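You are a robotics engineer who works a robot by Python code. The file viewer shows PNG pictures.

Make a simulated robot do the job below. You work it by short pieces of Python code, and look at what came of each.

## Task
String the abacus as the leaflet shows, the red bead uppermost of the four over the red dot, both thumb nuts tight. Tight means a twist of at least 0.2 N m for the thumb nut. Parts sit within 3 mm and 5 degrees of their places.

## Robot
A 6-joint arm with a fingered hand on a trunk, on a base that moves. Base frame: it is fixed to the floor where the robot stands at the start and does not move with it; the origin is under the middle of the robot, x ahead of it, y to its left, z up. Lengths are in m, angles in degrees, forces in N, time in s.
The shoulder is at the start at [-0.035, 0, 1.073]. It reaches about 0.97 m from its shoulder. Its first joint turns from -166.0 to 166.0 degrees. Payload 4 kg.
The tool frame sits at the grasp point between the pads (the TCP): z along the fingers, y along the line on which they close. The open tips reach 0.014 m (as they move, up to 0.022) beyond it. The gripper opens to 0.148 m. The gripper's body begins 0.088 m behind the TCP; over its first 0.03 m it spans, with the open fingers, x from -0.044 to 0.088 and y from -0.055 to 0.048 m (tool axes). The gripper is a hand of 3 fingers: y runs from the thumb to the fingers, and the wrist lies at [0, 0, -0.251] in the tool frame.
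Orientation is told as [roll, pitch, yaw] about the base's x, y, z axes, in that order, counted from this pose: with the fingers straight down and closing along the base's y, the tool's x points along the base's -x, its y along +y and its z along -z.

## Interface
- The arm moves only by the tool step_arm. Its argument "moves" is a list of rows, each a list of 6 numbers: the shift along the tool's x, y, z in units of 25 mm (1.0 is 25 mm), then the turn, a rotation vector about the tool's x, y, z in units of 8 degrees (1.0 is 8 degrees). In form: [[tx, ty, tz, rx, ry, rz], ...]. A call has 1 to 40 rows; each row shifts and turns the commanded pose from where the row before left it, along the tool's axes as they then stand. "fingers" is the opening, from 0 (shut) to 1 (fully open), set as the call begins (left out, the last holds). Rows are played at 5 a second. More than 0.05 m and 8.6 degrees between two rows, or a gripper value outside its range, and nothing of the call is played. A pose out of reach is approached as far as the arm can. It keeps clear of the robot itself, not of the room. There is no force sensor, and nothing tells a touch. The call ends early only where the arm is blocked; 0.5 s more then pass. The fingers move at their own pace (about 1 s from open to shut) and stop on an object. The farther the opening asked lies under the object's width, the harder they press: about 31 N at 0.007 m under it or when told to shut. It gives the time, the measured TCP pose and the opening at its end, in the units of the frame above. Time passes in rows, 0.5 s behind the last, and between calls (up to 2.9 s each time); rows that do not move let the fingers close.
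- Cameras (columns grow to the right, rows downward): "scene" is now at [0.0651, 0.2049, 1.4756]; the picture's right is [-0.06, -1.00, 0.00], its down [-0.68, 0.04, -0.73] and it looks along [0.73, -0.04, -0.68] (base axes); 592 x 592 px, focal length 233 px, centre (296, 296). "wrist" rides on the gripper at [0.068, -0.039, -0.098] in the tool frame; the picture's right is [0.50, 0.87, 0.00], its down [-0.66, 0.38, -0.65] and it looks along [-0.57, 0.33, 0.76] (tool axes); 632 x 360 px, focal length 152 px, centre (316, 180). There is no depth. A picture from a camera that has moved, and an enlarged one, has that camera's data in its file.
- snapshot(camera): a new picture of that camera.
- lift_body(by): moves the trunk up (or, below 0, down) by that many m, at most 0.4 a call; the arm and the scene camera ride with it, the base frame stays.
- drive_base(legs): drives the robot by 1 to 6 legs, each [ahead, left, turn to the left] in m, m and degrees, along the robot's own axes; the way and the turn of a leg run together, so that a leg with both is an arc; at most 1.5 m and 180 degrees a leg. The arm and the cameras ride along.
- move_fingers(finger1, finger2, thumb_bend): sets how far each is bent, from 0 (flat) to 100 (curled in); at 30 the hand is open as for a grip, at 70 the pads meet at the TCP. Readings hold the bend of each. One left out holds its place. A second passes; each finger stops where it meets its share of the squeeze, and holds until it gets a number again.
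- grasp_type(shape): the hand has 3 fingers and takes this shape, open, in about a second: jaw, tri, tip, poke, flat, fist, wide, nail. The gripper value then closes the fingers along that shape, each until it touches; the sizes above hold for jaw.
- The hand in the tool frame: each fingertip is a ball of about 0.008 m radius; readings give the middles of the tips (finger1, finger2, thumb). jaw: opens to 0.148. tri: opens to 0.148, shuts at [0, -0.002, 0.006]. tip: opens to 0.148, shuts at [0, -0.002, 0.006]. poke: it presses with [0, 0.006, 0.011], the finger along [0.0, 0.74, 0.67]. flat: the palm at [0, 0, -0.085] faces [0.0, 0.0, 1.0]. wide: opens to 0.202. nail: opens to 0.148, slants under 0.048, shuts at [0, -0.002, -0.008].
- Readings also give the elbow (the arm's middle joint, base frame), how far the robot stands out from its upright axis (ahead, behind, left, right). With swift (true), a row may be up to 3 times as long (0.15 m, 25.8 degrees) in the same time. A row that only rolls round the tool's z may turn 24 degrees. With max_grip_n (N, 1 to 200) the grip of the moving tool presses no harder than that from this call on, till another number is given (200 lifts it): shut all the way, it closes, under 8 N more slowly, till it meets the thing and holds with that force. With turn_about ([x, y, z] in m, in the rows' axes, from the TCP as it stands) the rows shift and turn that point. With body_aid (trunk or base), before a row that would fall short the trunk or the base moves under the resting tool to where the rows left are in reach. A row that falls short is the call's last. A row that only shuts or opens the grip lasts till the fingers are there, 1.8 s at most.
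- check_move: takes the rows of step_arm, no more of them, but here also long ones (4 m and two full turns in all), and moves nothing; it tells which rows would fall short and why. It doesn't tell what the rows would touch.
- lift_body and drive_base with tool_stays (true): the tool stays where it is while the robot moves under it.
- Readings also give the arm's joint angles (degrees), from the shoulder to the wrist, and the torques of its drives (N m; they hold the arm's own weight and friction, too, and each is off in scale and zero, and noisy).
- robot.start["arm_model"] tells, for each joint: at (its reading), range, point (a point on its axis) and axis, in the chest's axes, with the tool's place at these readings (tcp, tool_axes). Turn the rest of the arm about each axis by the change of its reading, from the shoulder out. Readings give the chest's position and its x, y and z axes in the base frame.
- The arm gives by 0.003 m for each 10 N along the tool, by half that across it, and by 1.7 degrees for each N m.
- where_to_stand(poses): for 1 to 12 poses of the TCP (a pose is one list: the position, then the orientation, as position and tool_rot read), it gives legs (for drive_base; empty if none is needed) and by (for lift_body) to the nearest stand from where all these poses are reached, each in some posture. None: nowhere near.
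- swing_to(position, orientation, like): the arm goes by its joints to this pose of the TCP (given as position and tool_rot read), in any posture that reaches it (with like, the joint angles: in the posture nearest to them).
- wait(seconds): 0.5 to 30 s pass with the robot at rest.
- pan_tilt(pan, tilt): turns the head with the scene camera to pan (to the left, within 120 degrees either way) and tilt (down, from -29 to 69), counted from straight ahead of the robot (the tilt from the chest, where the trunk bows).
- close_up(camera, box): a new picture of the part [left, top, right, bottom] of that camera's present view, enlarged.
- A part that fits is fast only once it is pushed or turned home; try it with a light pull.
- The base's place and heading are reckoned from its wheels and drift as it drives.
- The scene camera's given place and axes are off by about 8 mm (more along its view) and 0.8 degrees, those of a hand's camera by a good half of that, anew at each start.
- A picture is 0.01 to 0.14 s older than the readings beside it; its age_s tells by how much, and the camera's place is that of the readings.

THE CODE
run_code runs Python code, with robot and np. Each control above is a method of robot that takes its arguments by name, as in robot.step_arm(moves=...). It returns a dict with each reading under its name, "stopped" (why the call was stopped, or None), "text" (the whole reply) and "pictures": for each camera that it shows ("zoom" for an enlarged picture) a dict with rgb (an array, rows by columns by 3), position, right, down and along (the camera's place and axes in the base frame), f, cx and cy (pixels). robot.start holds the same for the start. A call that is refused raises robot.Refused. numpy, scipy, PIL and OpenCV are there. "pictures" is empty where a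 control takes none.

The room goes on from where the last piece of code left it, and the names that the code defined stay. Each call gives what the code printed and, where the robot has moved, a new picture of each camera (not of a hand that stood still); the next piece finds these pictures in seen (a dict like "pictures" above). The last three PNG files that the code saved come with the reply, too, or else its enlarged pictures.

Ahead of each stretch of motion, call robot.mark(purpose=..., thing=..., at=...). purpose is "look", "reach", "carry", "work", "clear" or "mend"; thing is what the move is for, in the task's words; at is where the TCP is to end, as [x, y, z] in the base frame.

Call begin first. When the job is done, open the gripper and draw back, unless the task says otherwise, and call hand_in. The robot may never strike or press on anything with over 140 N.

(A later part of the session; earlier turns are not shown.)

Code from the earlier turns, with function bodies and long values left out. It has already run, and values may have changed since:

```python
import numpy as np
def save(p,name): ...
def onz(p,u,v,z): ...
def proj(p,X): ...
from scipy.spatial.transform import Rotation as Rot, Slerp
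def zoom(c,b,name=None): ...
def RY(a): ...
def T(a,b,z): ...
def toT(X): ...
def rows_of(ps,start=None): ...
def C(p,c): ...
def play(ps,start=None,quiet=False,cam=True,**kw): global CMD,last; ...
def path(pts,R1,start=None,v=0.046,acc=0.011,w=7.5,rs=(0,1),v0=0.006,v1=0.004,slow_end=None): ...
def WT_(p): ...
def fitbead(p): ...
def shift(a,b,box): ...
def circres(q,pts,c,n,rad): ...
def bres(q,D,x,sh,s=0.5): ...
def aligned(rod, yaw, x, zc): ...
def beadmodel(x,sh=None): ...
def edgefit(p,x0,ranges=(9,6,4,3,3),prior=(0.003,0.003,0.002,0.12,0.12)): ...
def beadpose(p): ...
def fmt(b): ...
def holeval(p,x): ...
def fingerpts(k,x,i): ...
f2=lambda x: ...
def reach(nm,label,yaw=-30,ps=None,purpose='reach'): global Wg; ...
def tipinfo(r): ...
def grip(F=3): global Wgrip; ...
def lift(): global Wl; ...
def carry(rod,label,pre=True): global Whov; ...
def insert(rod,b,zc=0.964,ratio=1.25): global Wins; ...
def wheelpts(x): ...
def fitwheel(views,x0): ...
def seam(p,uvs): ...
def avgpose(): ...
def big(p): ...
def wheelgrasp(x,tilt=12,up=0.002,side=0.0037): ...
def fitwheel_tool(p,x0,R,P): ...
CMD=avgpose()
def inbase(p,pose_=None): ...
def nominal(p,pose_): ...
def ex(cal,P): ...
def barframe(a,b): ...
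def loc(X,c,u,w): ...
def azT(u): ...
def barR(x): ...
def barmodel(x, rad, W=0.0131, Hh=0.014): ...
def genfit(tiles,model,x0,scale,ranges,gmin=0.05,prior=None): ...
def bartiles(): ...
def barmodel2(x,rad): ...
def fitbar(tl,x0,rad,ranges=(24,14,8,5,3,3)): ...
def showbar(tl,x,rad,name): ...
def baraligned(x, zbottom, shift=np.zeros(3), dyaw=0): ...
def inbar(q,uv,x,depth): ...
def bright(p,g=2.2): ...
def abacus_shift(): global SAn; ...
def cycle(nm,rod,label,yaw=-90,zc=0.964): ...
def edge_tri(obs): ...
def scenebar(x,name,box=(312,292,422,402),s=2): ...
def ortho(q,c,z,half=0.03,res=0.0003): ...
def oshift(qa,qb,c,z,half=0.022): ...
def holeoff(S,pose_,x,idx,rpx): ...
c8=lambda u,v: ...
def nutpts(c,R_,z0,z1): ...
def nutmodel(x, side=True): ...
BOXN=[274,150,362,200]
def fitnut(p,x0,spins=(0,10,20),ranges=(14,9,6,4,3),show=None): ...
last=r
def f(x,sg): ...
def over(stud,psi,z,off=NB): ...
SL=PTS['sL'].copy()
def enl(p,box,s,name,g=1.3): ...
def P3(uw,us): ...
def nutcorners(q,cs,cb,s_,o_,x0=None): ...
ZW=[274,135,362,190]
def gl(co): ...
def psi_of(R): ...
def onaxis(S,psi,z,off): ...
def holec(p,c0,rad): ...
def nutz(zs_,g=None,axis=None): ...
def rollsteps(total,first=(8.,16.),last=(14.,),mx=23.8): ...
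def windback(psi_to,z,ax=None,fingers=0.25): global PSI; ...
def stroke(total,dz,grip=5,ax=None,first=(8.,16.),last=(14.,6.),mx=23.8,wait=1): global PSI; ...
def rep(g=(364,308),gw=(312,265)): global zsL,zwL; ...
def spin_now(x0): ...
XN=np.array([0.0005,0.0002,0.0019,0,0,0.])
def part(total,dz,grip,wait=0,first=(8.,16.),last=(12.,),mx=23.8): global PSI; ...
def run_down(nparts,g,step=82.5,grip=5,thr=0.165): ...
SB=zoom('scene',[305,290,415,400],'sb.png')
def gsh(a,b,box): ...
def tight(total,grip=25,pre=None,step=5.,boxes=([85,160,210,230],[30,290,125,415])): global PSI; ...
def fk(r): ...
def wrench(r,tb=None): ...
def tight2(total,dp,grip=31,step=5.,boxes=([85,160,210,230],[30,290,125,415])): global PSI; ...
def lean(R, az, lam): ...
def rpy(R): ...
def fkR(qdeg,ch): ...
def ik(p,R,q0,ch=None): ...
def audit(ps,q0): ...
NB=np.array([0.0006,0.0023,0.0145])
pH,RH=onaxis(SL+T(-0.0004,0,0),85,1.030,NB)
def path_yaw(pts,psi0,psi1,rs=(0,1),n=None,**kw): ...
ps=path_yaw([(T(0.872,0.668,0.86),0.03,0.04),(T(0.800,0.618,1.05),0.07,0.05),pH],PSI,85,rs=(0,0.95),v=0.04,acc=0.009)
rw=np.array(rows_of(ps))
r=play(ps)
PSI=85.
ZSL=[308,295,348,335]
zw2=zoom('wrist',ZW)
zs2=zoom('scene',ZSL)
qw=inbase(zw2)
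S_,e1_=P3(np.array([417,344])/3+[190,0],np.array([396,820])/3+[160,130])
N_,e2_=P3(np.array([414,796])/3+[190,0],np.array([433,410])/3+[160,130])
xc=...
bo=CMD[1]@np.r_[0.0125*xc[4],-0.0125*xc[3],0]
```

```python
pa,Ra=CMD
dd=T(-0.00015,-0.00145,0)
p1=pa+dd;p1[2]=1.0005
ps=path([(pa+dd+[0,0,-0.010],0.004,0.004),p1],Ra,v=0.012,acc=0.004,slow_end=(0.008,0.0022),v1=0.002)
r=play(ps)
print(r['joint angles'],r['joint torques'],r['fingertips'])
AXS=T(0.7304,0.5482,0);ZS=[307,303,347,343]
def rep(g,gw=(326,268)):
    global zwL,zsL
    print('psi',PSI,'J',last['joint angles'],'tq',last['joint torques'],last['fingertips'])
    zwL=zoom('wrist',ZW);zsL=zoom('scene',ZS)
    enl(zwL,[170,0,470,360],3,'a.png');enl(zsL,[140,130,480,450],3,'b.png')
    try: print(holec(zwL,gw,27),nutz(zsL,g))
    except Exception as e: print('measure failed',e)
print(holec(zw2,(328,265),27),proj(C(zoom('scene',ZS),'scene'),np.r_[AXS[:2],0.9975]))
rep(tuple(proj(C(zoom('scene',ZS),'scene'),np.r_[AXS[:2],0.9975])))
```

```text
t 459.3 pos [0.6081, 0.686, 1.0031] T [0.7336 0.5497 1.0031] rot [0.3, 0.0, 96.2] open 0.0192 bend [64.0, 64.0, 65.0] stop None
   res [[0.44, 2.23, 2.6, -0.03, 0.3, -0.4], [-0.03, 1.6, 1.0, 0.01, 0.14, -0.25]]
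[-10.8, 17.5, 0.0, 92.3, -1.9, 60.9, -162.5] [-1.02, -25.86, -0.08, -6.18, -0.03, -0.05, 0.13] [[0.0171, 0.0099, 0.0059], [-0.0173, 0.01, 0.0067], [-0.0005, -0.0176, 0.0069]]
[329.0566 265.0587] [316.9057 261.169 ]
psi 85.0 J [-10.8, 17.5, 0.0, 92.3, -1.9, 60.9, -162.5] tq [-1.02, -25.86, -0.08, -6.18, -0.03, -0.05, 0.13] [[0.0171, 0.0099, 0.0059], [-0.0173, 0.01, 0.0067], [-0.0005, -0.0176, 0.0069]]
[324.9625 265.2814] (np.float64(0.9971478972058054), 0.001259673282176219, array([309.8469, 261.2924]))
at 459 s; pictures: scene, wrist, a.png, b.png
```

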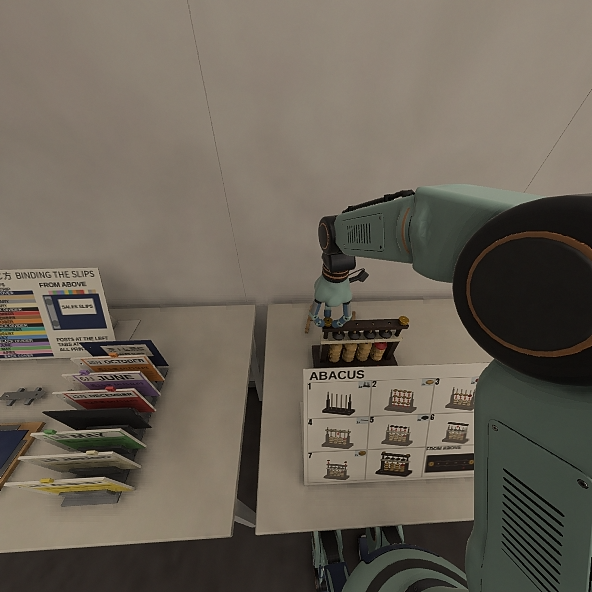

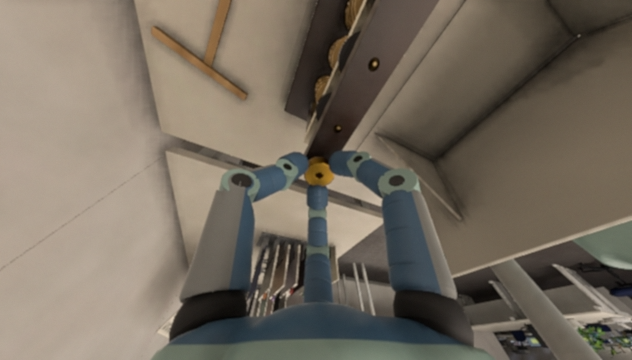

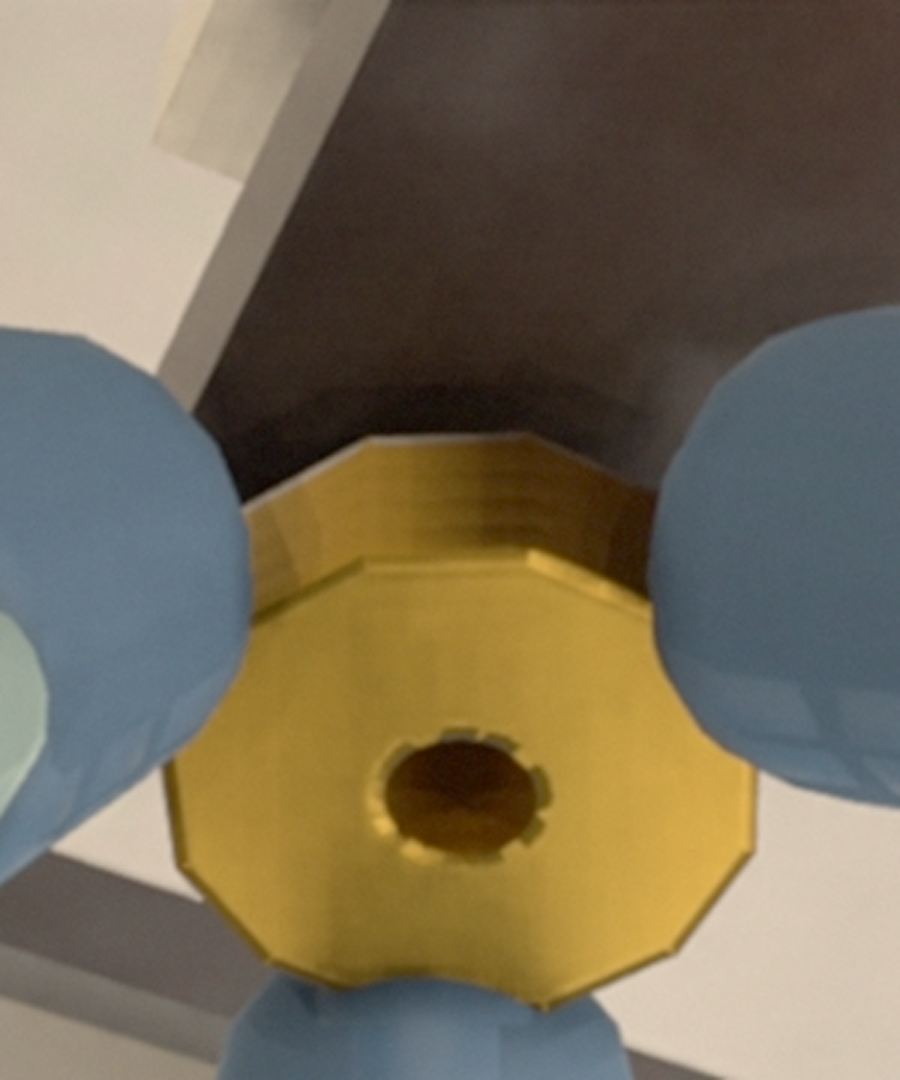

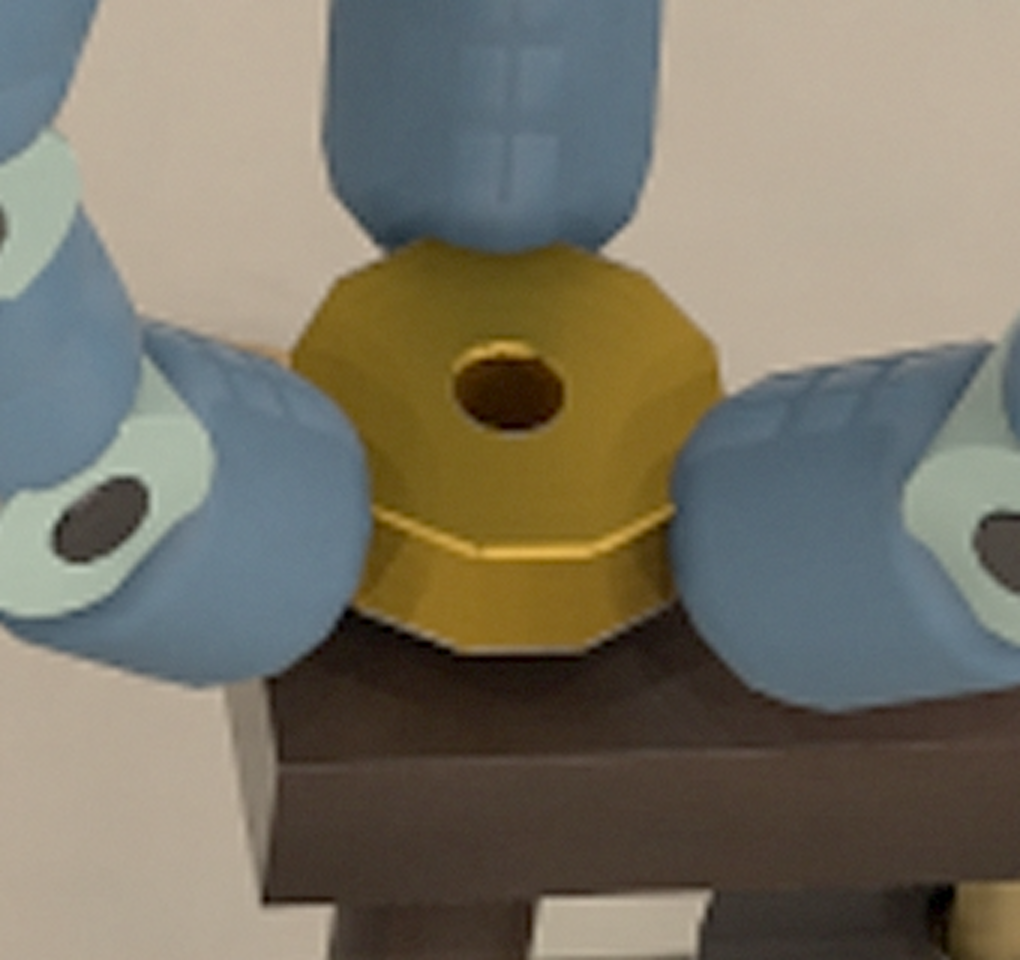

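```python
AXS=onz(C(zs2,'scene'),*(np.array([396,820])/3+[160,130]),0.9902);print(toT(AXS));AXS[2]=0
print(nutz(zsL,(310,261)))
OFF=np.array([0.0006,0.0026]);AX=CMD[0]+CMD[1]@np.r_[OFF,0];AX[2]=0;print(toT(AX))
AX1=AX+T(0.0002,0.0001,0)
robot.mark(purpose='work',thing='screw the left thumb nut on',at=[float(AX[0]),float(AX[1]),0.997])
TB=np.array([-1.0,-25.3,-0.17,-6.1,-0.05,-0.05,0.075])
ang=np.cumsum([4,7]+[8.4]*16)
ps=[onaxis(AX+(AX1-AX)*min(1,a/30),85-a,1.0005-0.0018*min(1,a/60)-0.001*max(0,a-60)/360,OFF) for a in ang];AX=AX1
PSI=85-ang[-1]
r=play(ps);print(wrench(r))
rep((309,268))
```

```text
[0.731  0.5492 0.9902]
(np.float64(0.9967579334936607), 9.949945378640639e-05, array([309.8469, 261.2924]))
[0.7301 0.5472 0.    ]
t 463.3 pos [0.6058, 0.6826, 0.9999] T [0.7307 0.5468 0.9999] rot [0.1, 0.2, -49.3] open 0.0209 bend [64.0, 64.0, 65.0] stop None
   res [[2.04, 1.75, 1.44, 0.22, 0.06, -0.5], [0.63, -0.14, 0.4, 0.05, -0.01, -0.42]]
(array([-1.2, -3. ,  1.1]), array([ 0.07,  0.03, -0.03]))
psi -60.400000000000034 J [-10.7, 16.9, 0.0, 93.6, -1.9, 59.9, -17.0] tq [2.27, -25.1, -0.27, -6.12, -0.51, 0.45, 0.09] [[0.0171, 0.0099, 0.0059], [-0.0164, 0.0097, 0.0056], [-0.0001, -0.0178, 0.0054]]
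[330.6557 266.1078] (np.float64(0.9946136755351486), 0.00024528941465454187, array([312.8249, 268.9824]))
at 463 s; pictures: scene, wrist, a.png, b.png
```

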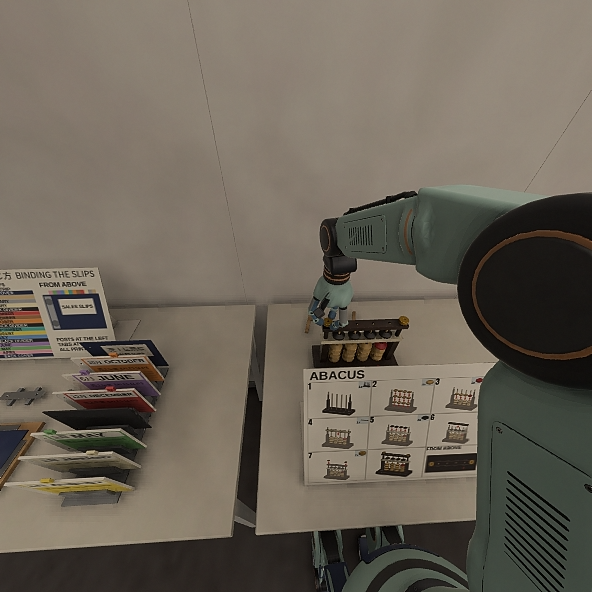

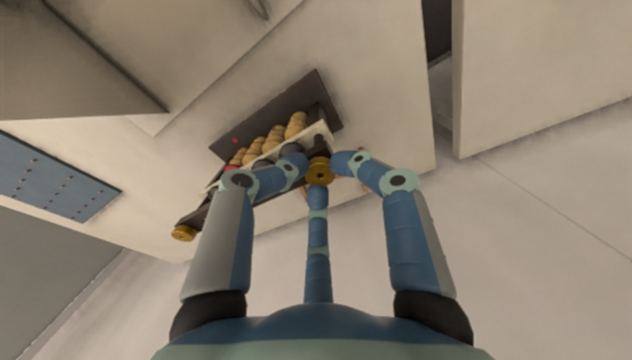

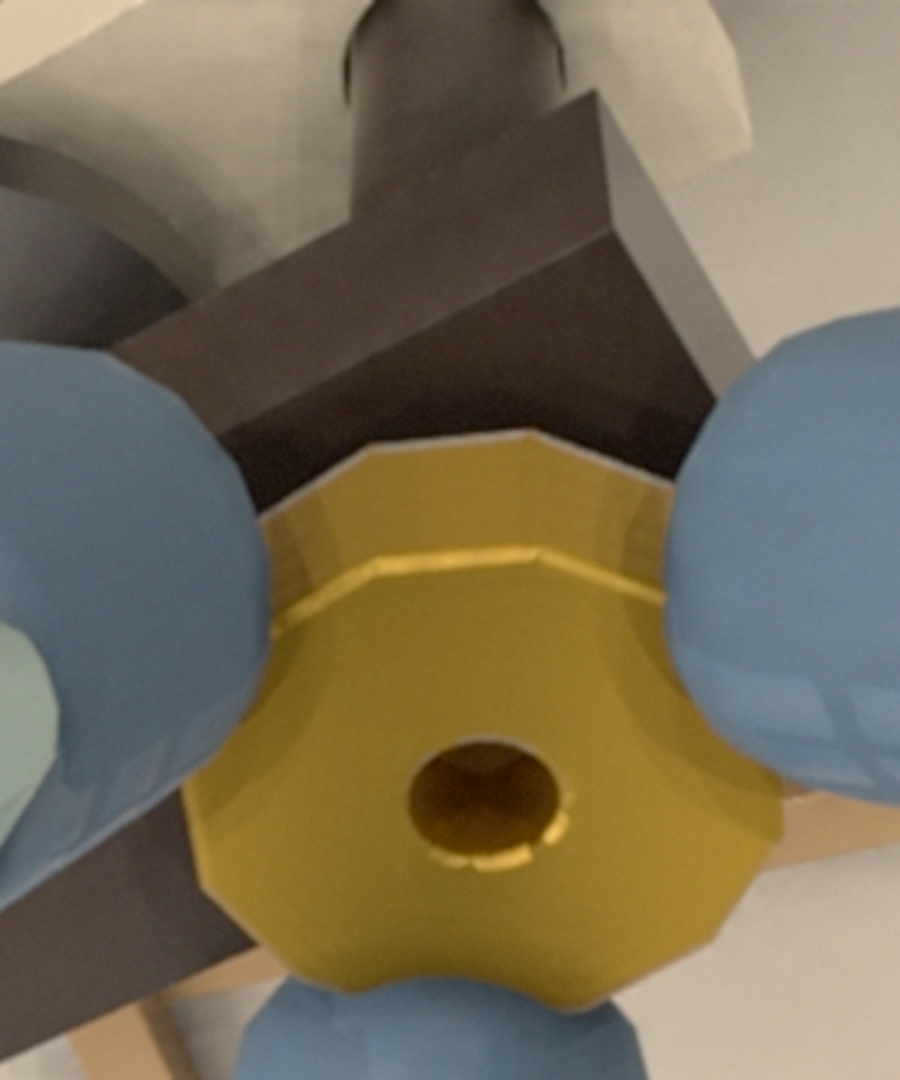

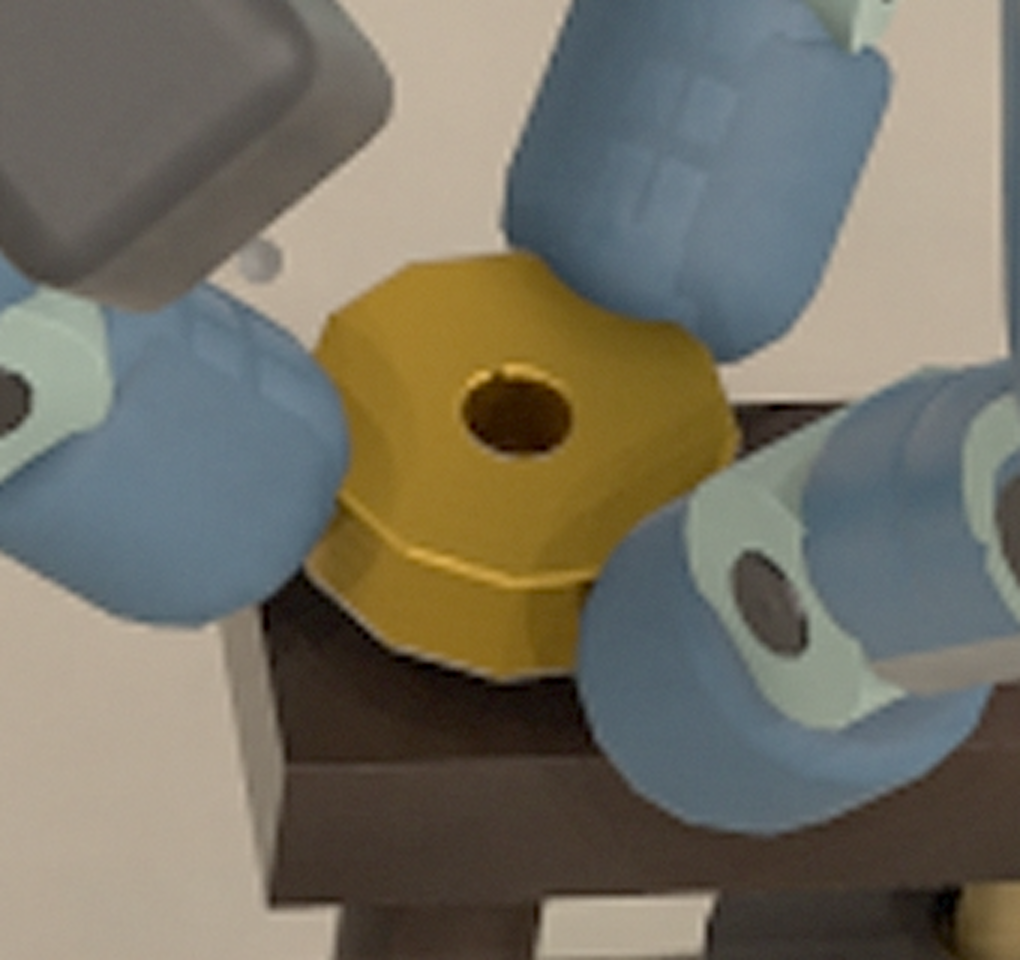

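```python
AX1=AX+T(0.0002,0.0006,0);z0=CMD[0][2]
ang=np.cumsum([6]+[8.4]*21)
ps=[onaxis(AX+(AX1-AX)*min(1,a/25),PSI-a,z0-0.0003*min(1,a/25)-0.001*a/360,OFF) for a in ang];AX=AX1
PSI-=ang[-1]
r=play(ps);print(wrench(r))
rep((311,271))
```

```text
t 468.0 pos [0.6088, 0.6858, 0.9996] T [0.7343 0.5494 0.9996] rot [0.3, 0.1, 128.3] open 0.0204 bend [64.0, 64.0, 65.0] stop None
   res [[1.75, 0.07, 1.94, -0.27, 0.17, -0.5], [0.51, -0.7, 2.29, -0.17, 0.12, -0.4]]
(array([-0.1,  1.5,  0.2]), array([-0.02,  0.01, -0.02]))
psi -242.8000000000001 J [-11.1, 17.7, 0.0, 92.4, -2.3, 60.6, 166.0] tq [-2.12, -25.06, -0.16, -6.39, 0.27, -0.09, 0.1] [[0.0171, 0.0099, 0.0059], [-0.0164, 0.0097, 0.0056], [-0.0001, -0.0178, 0.0054]]
[331.5066 264.5825] (np.float64(0.9942129976472394), 0.0002653399809819367, array([310.2897, 270.9318]))
at 468 s; pictures: scene, wrist, a.png, b.png
```

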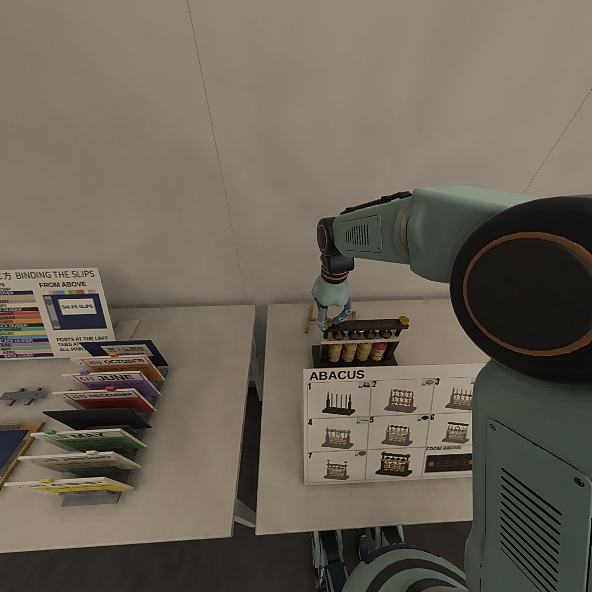

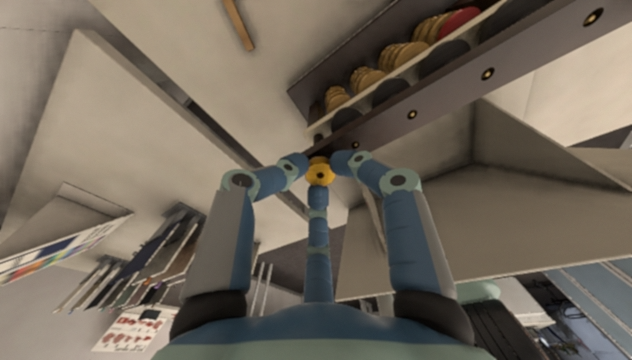

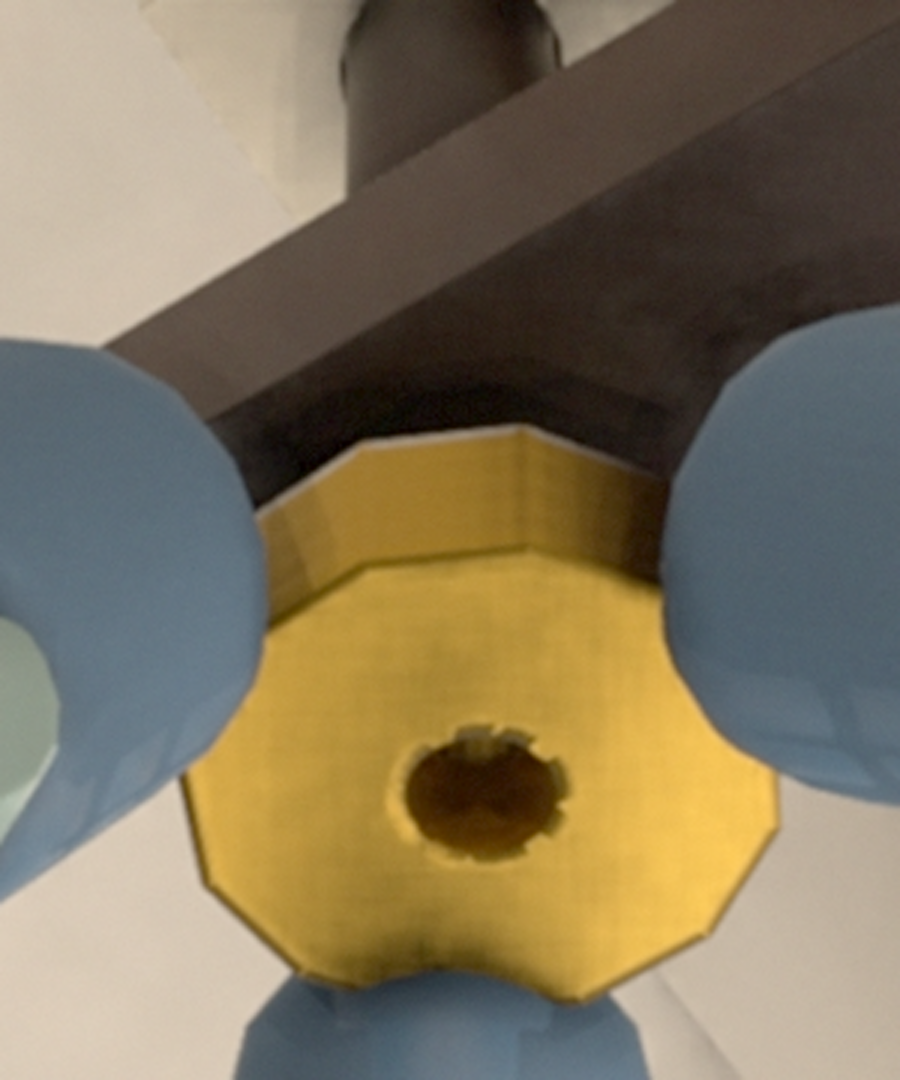

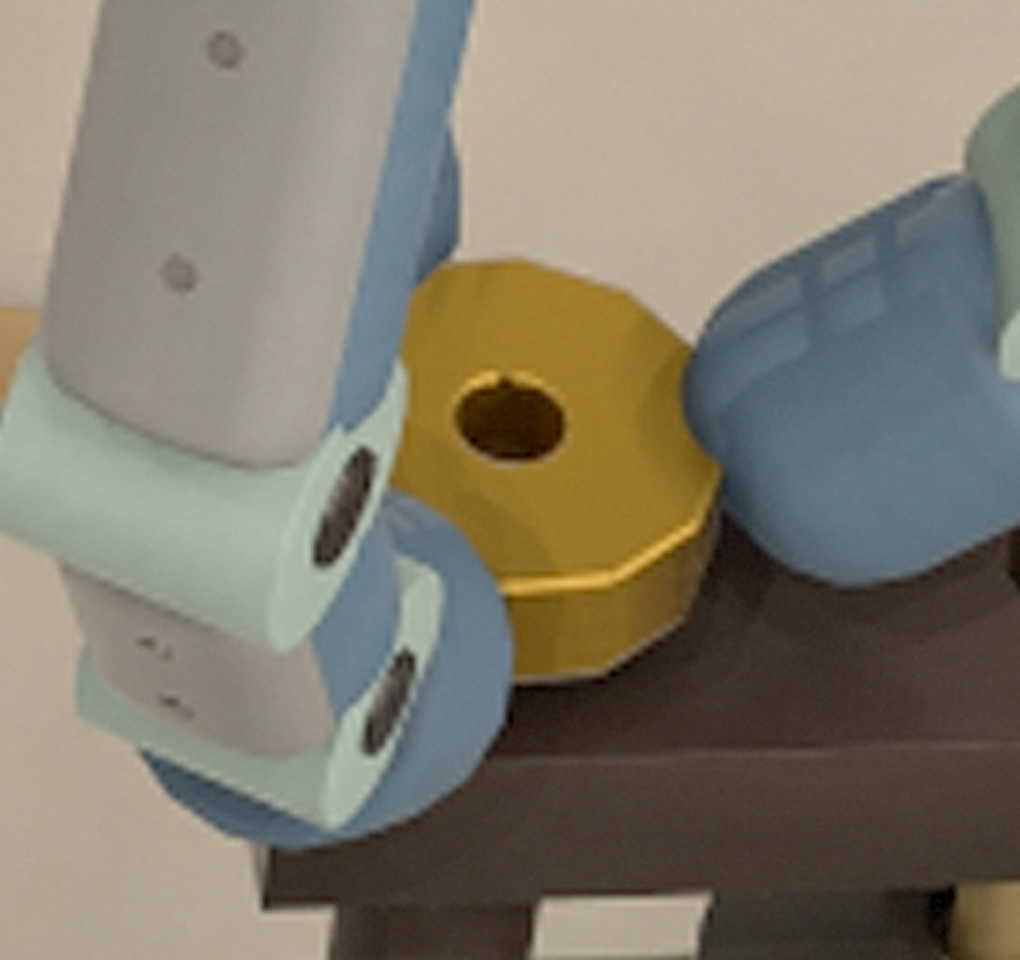

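```python
AX=AX+T(0,-0.0002,0)
r=windback(90.,0.9967)
print(r['joint torques'],r['joint angles'])
zq=zoom('wrist',BOXN,'a.png');xf=fitnut(zq,XN,spins=(0,10,20));print(toT(CMD[0]+CMD[1]@xf[:3]),toT(CMD[0]))
zb=zoom('scene',ZS,'b.png');print(nutz(zb,(311,271)))
```

```text
t 472.4 pos [0.6078, 0.6854, 0.9983] T [0.7332 0.5492 0.9983] rot [0.2, -0.1, 101.5] open 0.0366 bend [60.0, 60.0, 60.0] stop None
   res [[2.36, 1.96, 1.6, 0.06, 0.22, -0.1], [1.47, 2.39, 1.51, 0.05, 0.1, -0.02]]
[-0.23, -24.9, -0.12, -6.13, -0.04, -0.17, 0.08] [-10.9, 17.5, 0.0, 92.8, -2.0, 60.3, -167.6]
nut [0.98 0.83 1.71] tilt [-0.   0.4] spin 11.1 q 0.86 117
[0.7297 0.5468 0.995 ] [0.7305 0.5477 0.9967]
(np.float64(0.9942455300927839), 0.0001993207700995016, array([310.0759, 270.7608]))
at 472 s; pictures: scene, wrist, a.png, b.png
```

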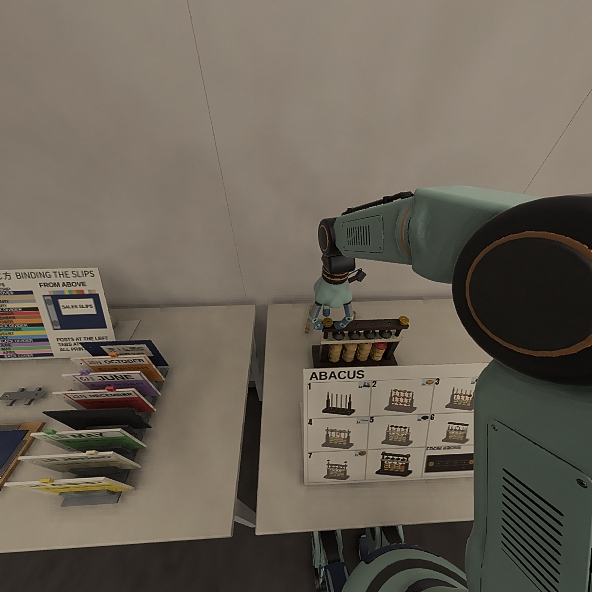

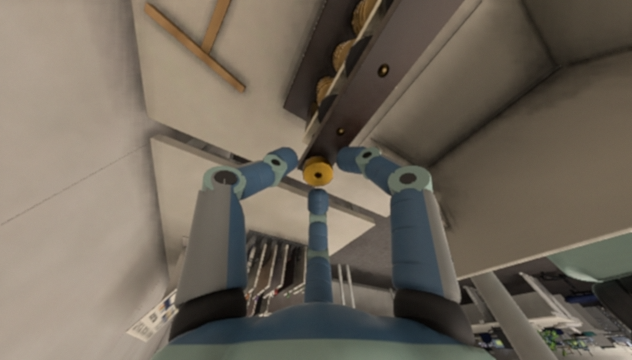

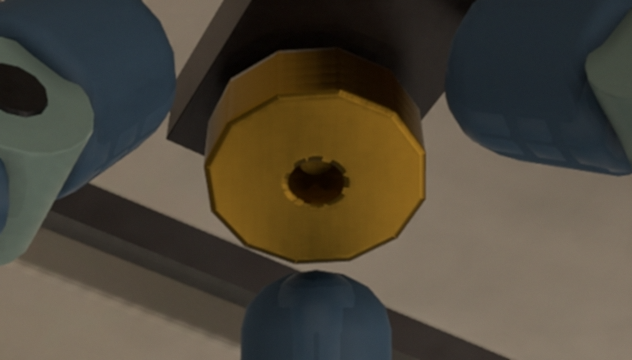

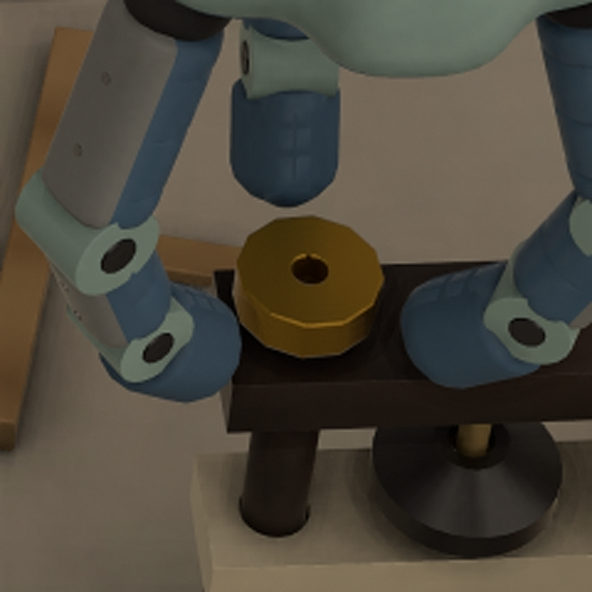

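```python
AX=AX+T(-0.0001,-0.0003,0)
zprev=0.99425;g=np.array([310.,271.]);zc=0.9967
for k in range(3):
    if k: r=windback(90.,zc)
    r=stroke(333,0.0008,ax=AX)
    g=g+[-0.4,3.4];zs_=zoom('scene',ZS);nz=nutz(zs_,g);sp,z=spin_now(XN)
    print(k,'tq',r['joint torques'][-1],wrench(r),'spin %.1f'%sp,nz,'sank %.2f'%((zprev-nz[0])*1e3))
    ok=(0.0005<zprev-nz[0]<0.0014) and r['joint torques'][-1]<0.16 and not r['stopped']
    zprev=nz[0];g=nz[2];zc-=0.0008
    if not ok: print('stop');break
rep(tuple(g),(318,266))
```

```text
t 477.3 pos [0.6063, 0.6864, 0.9977] T [0.7319 0.5505 0.9977] rot [0.1, -0.2, 128.2] open 0.0207 bend [64.0, 64.0, 65.0] stop None
   res [[0.9, 3.27, 1.8, 0.09, 0.2, -0.4], [0.03, 0.75, 0.89, 0.14, 0.04, -0.44]]
0 tq 0.07 (array([-0.2, -3. , -0. ]), array([ 0.06,  0.03, -0.01])) spin 8.6 (np.float64(0.9932166313424978), 0.0001855648577277152, array([311.734 , 273.8905])) sank 1.03
t 481.7 pos [0.6059, 0.6836, 0.999] T [0.731  0.5478 0.999 ] rot [0.1, -0.2, 101.3] open 0.037 bend [60.0, 60.0, 60.0] stop None
   res [[0.5, 0.47, 3.1, 0.18, 0.14, -0.3], [-0.25, 1.81, 0.15, 0.05, 0.14, -0.13]]
t 486.3 pos [0.6071, 0.683, 0.9971] T [0.732  0.547  0.9971] rot [0.1, -0.3, 128.4] open 0.023 bend [64.0, 64.0, 64.0] stop None
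   res [[1.7, -0.13, 2.0, 0.17, 0.27, -0.2], [-0.07, 0.77, 2.03, 0.07, 0.1, -0.07]]
1 tq 0.1 (array([0.9, 1.2, 2.2]), array([-0.03, -0.  , -0.02])) spin 7.8 (np.float64(0.9923271283664693), 0.00031881535575772023, array([308.9403, 277.3   ])) sank 0.89
t 490.7 pos [0.606, 0.6845, 0.9968] T [0.7313 0.5487 0.9968] rot [0.3, 0.0, 101.4] open 0.0367 bend [60.0, 60.0, 60.0] stop None
   res [[0.6, 1.37, 1.7, -0.06, 0.29, -0.2], [0.27, 2.24, 0.19, -0.08, 0.22, -0.19]]
t 495.6 pos [0.6075, 0.6854, 0.9964] T [0.7329 0.5492 0.9964] rot [-0.3, -0.1, 128.2] open 0.0213 bend [64.0, 64.0, 65.0] stop None
   res [[2.1, 2.27, 2.1, 0.26, -0.17, -0.4], [1.73, 1.21, 1.43, 0.12, -0.24, -0.28]]
2 tq 0.06 (array([-1.3,  0.5,  0.6]), array([0.  , 0.01, 0.01])) spin 7.8 (np.float64(0.9913902588718482), 0.00023388228632747882, array([308.49  , 280.8823])) sank 0.94
psi -243.0 J [-10.9, 17.4, 0.0, 93.5, -2.1, 59.4, 165.7] tq [-1.29, -25.14, -0.08, -5.96, 0.12, 0.28, 0.06] [[0.0162, 0.0088, 0.0062], [-0.0167, 0.0093, 0.0059], [-0.0001, -0.0192, 0.0062]]
[313.159  266.2744] (np.float64(0.9913838268847619), 0.00023132859347402916, array([308.4727, 280.9027]))
at 496 s; pictures: scene, wrist, a.png, b.png
```

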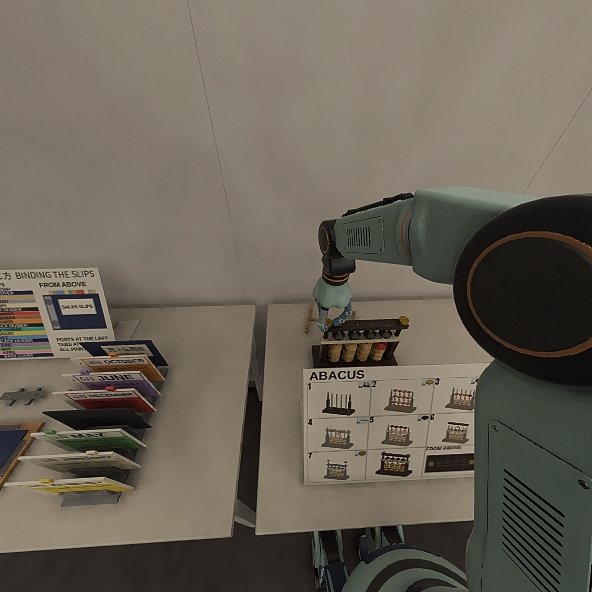

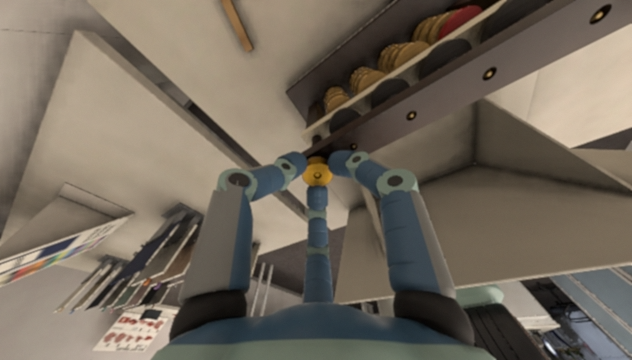

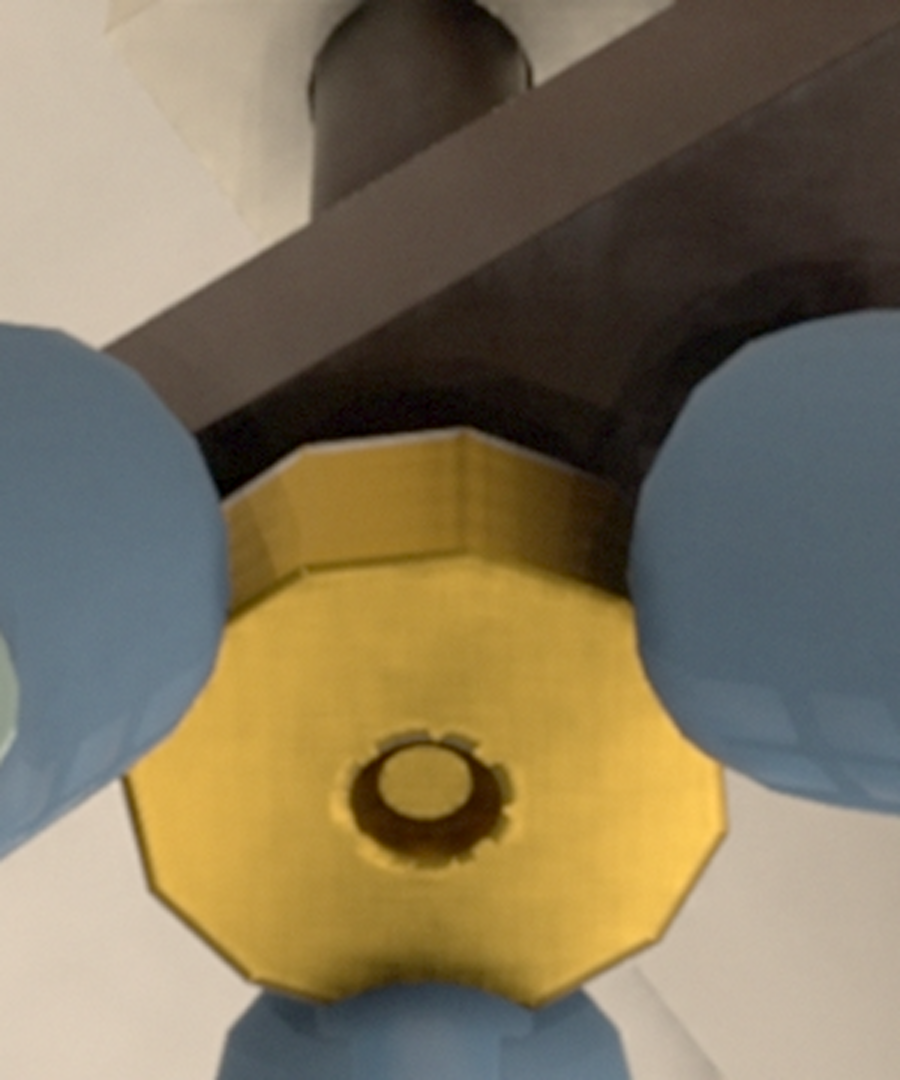

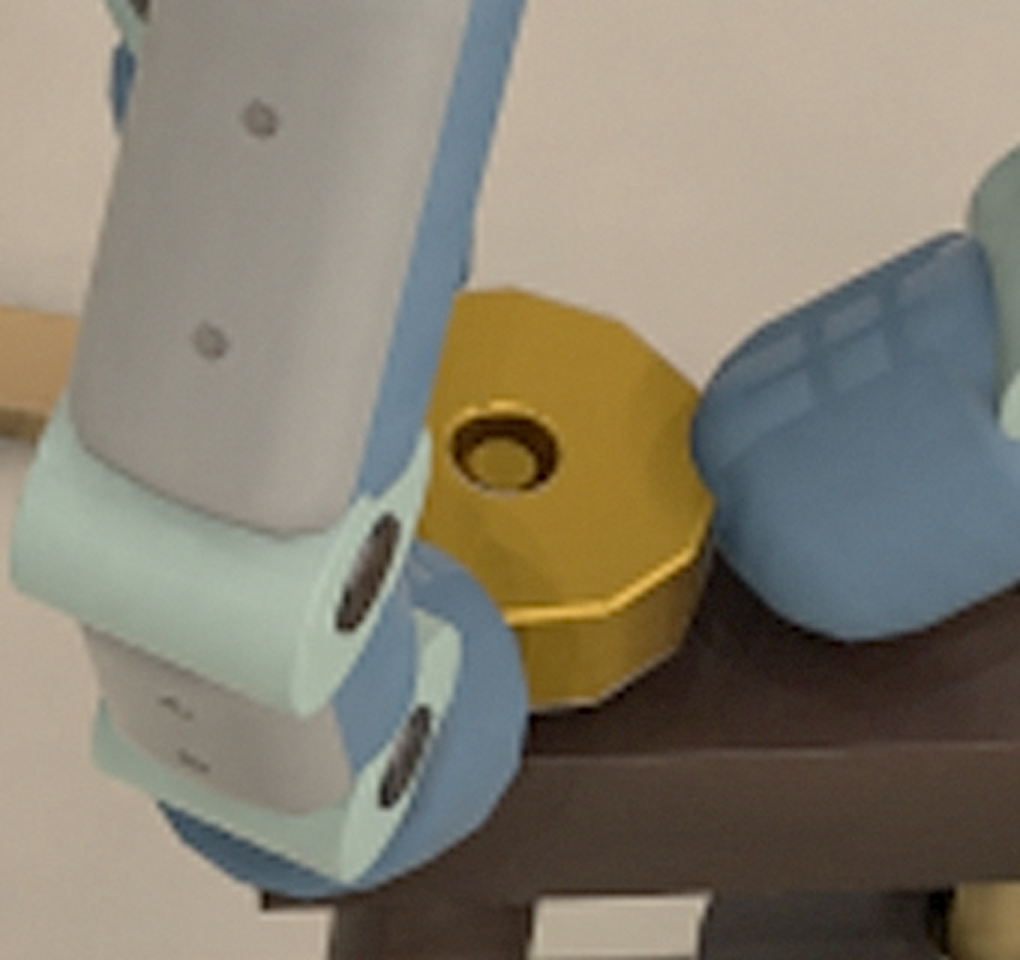

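```python
r=windback(90.,0.9944)
print(spin_now(XN)[0])
r=stroke(333,0.0005,ax=AX)
print(wrench(r),spin_now(XN)[0])
rep((308,284),(314,266))
```

```text
t 500.1 pos [0.606, 0.685, 0.9966] T [0.7314 0.5492 0.9966] rot [0.0, -0.1, 101.6] open 0.0371 bend [60.0, 60.0, 60.0] stop None
   res [[0.6, 1.87, 2.2, 0.1, 0.02, 0.0], [-0.8, 1.72, 0.92, 0.04, 0.0, -0.05]]
11.00761225527052
t 505.0 pos [0.6066, 0.6844, 0.9977] T [0.7318 0.5484 0.9977] rot [-0.2, -0.2, 128.5] open 0.0237 bend [65.0, 65.0, 63.0] stop None
   res [[1.2, 1.27, 3.8, 0.28, -0.03, -0.1], [0.22, 0.11, 2.88, 0.34, -0.21, 0.03]]
(array([ 2.2,  0.2, -1.6]), array([ 0.01,  0.01, -0.04])) 4.817032693997487
psi -243.0 J [-10.7, 17.3, 0.0, 93.5, -1.8, 59.5, 165.2] tq [-0.56, -24.23, -0.22, -6.68, -0.08, -0.59, 0.11] [[0.0139, 0.0113, 0.0051], [-0.0154, 0.0097, 0.0052], [-0.0003, -0.0188, 0.0058]]
[307.9501 253.0441] (np.float64(0.9908166125697773), 0.0002996106724335193, array([308.7662, 281.9603]))
at 505 s; pictures: scene, wrist, a.png, b.png
```

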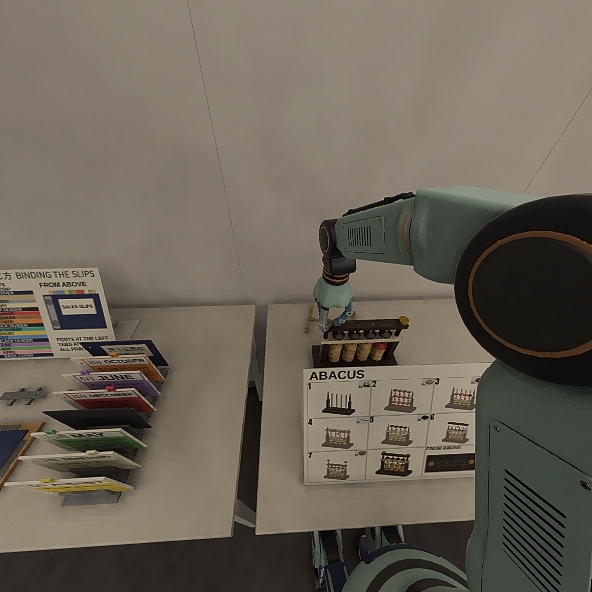

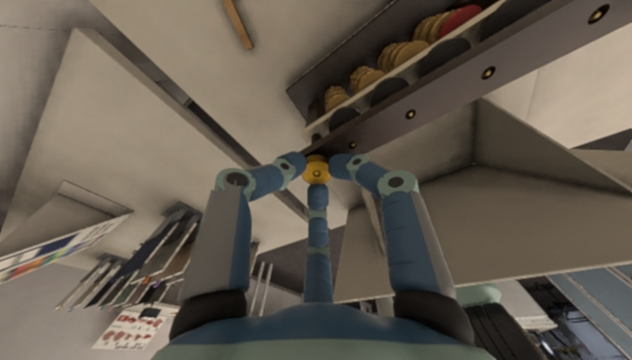

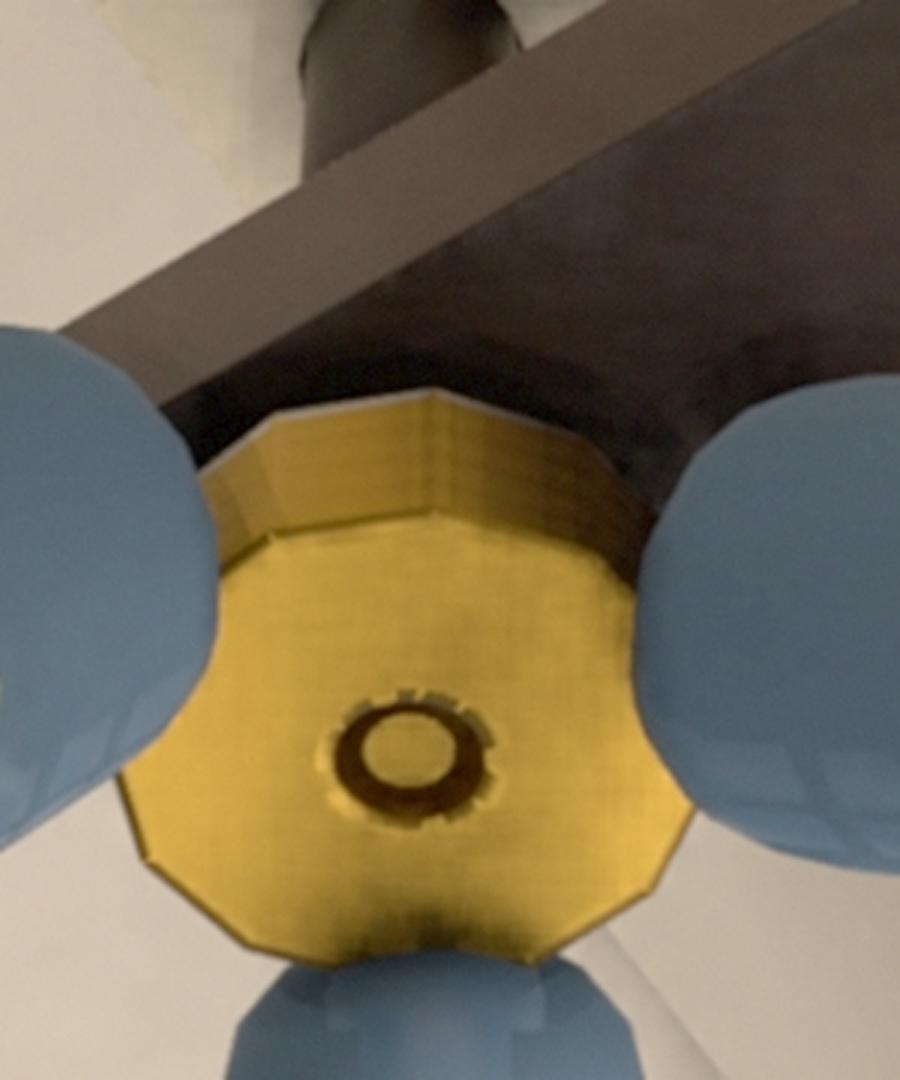

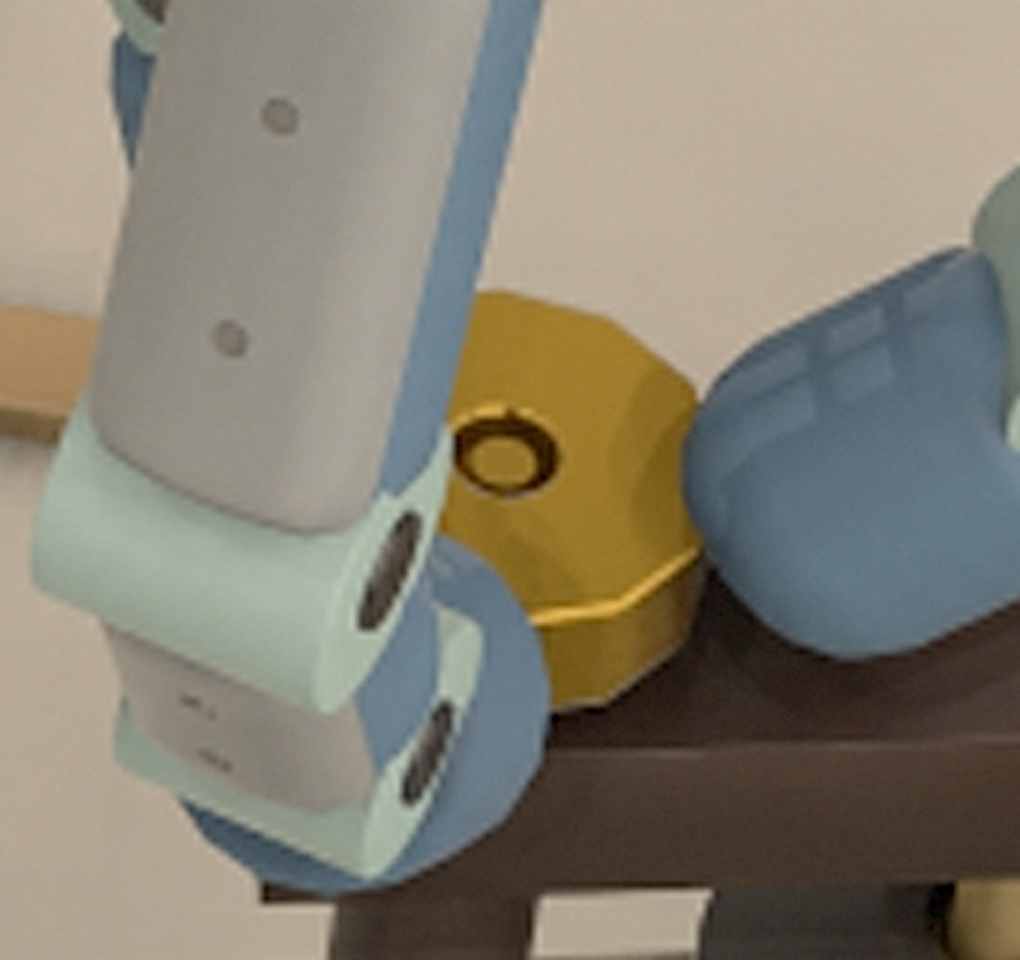

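```python
robot.mark(purpose='work',thing='tighten the left thumb nut',at=[float(AX[0]),float(AX[1]),0.994])
r=windback(-143.,0.9943)
print(r['joint torques'])
zq=zoom('wrist',BOXN,'a.png');xf=fitnut(zq,XN,spins=(0,10,20));print(toT(CMD[0]+CMD[1]@xf[:3]),toT(CMD[0]))
SB_old=SB;SB=zoom('scene',[305,290,415,400],'sb.png')
BX=([400,165,500,225],[420,300,505,400],[30,310,125,415])
print([gsh(SB_old,SB,b) for b in BX])
```

```text
t 507.5 pos [0.607, 0.6855, 0.9966] T [0.7324 0.5494 0.9966] rot [0.2, 0.2, -131.6] open 0.037 bend [60.0, 60.0, 60.0] stop None
   res [[1.6, 2.37, 2.3, 0.02, -0.28, -0.2], [0.84, 1.89, 2.05, 0.07, -0.11, -0.08]]
[-0.79, -25.21, -0.16, -5.97, -0.03, -0.14, 0.08]
nut [-1.73  2.3   6.6 ] tilt [-0.8  0.6] spin 13.5 q 0.85 109
[0.7304 0.5446 0.9877] [0.7304 0.5474 0.9943]
[array([0.  , 0.01, 0.96]), array([0.01, 0.  , 1.  ]), array([-0.04,  0.02,  1.  ])]
at 508 s; pictures: scene, wrist, a.png, sb.png
```

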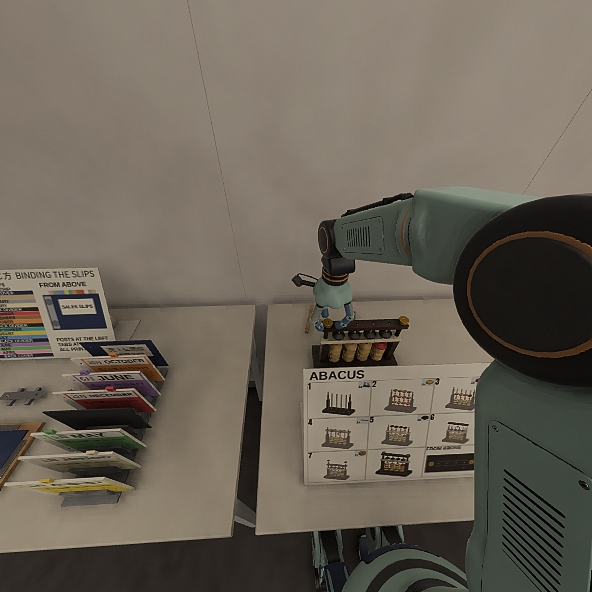

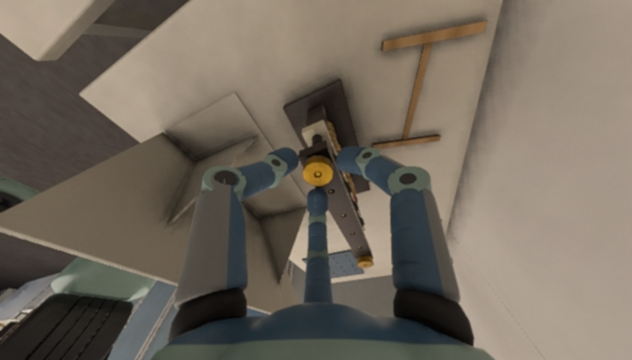

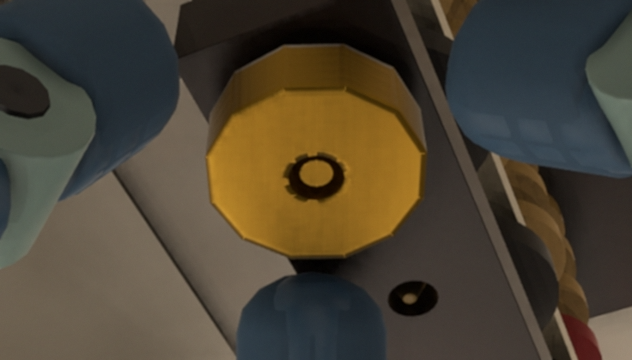

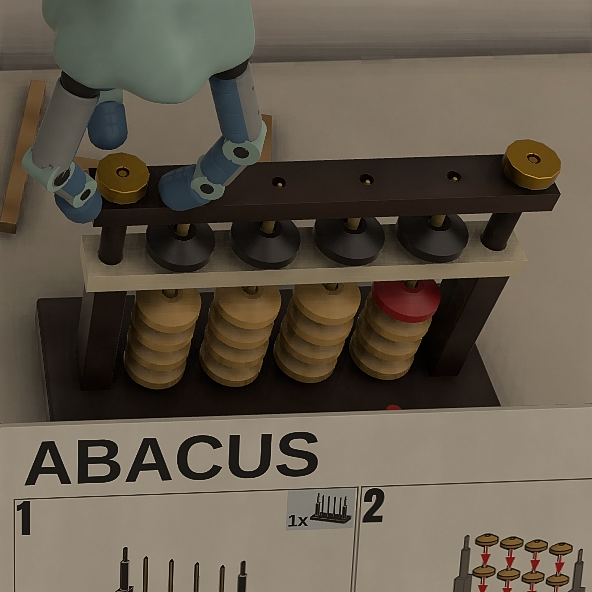

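```python
r,z,sb=tight(30,grip=31,pre=np.r_[(AX+T(0,-0.0005,0))[:2],0.9935],boxes=BX)
save(z,'zn.png');print(wrench(r),r['fingertips'])
```

```text
psi -173.0 tq [0.0, -27.09, -0.21, -7.95, -0.03, -1.06, 0.25] yaw err [0.1  0.08] spin 26.4 open 0.0205 [array([-0.09, -1.  ,  0.99]), array([ 0.05, -0.65,  1.  ]), array([ 0.02, -0.4 ,  0.99])]
(array([3.8, 0.3, 1.8]), array([ 0.03, -0.01, -0.18])) [[0.0169, 0.0075, 0.0052], [-0.0105, 0.0123, 0.0039], [-0.0004, -0.0168, 0.0047]]
at 510 s; pictures: scene, wrist, zn.png
```

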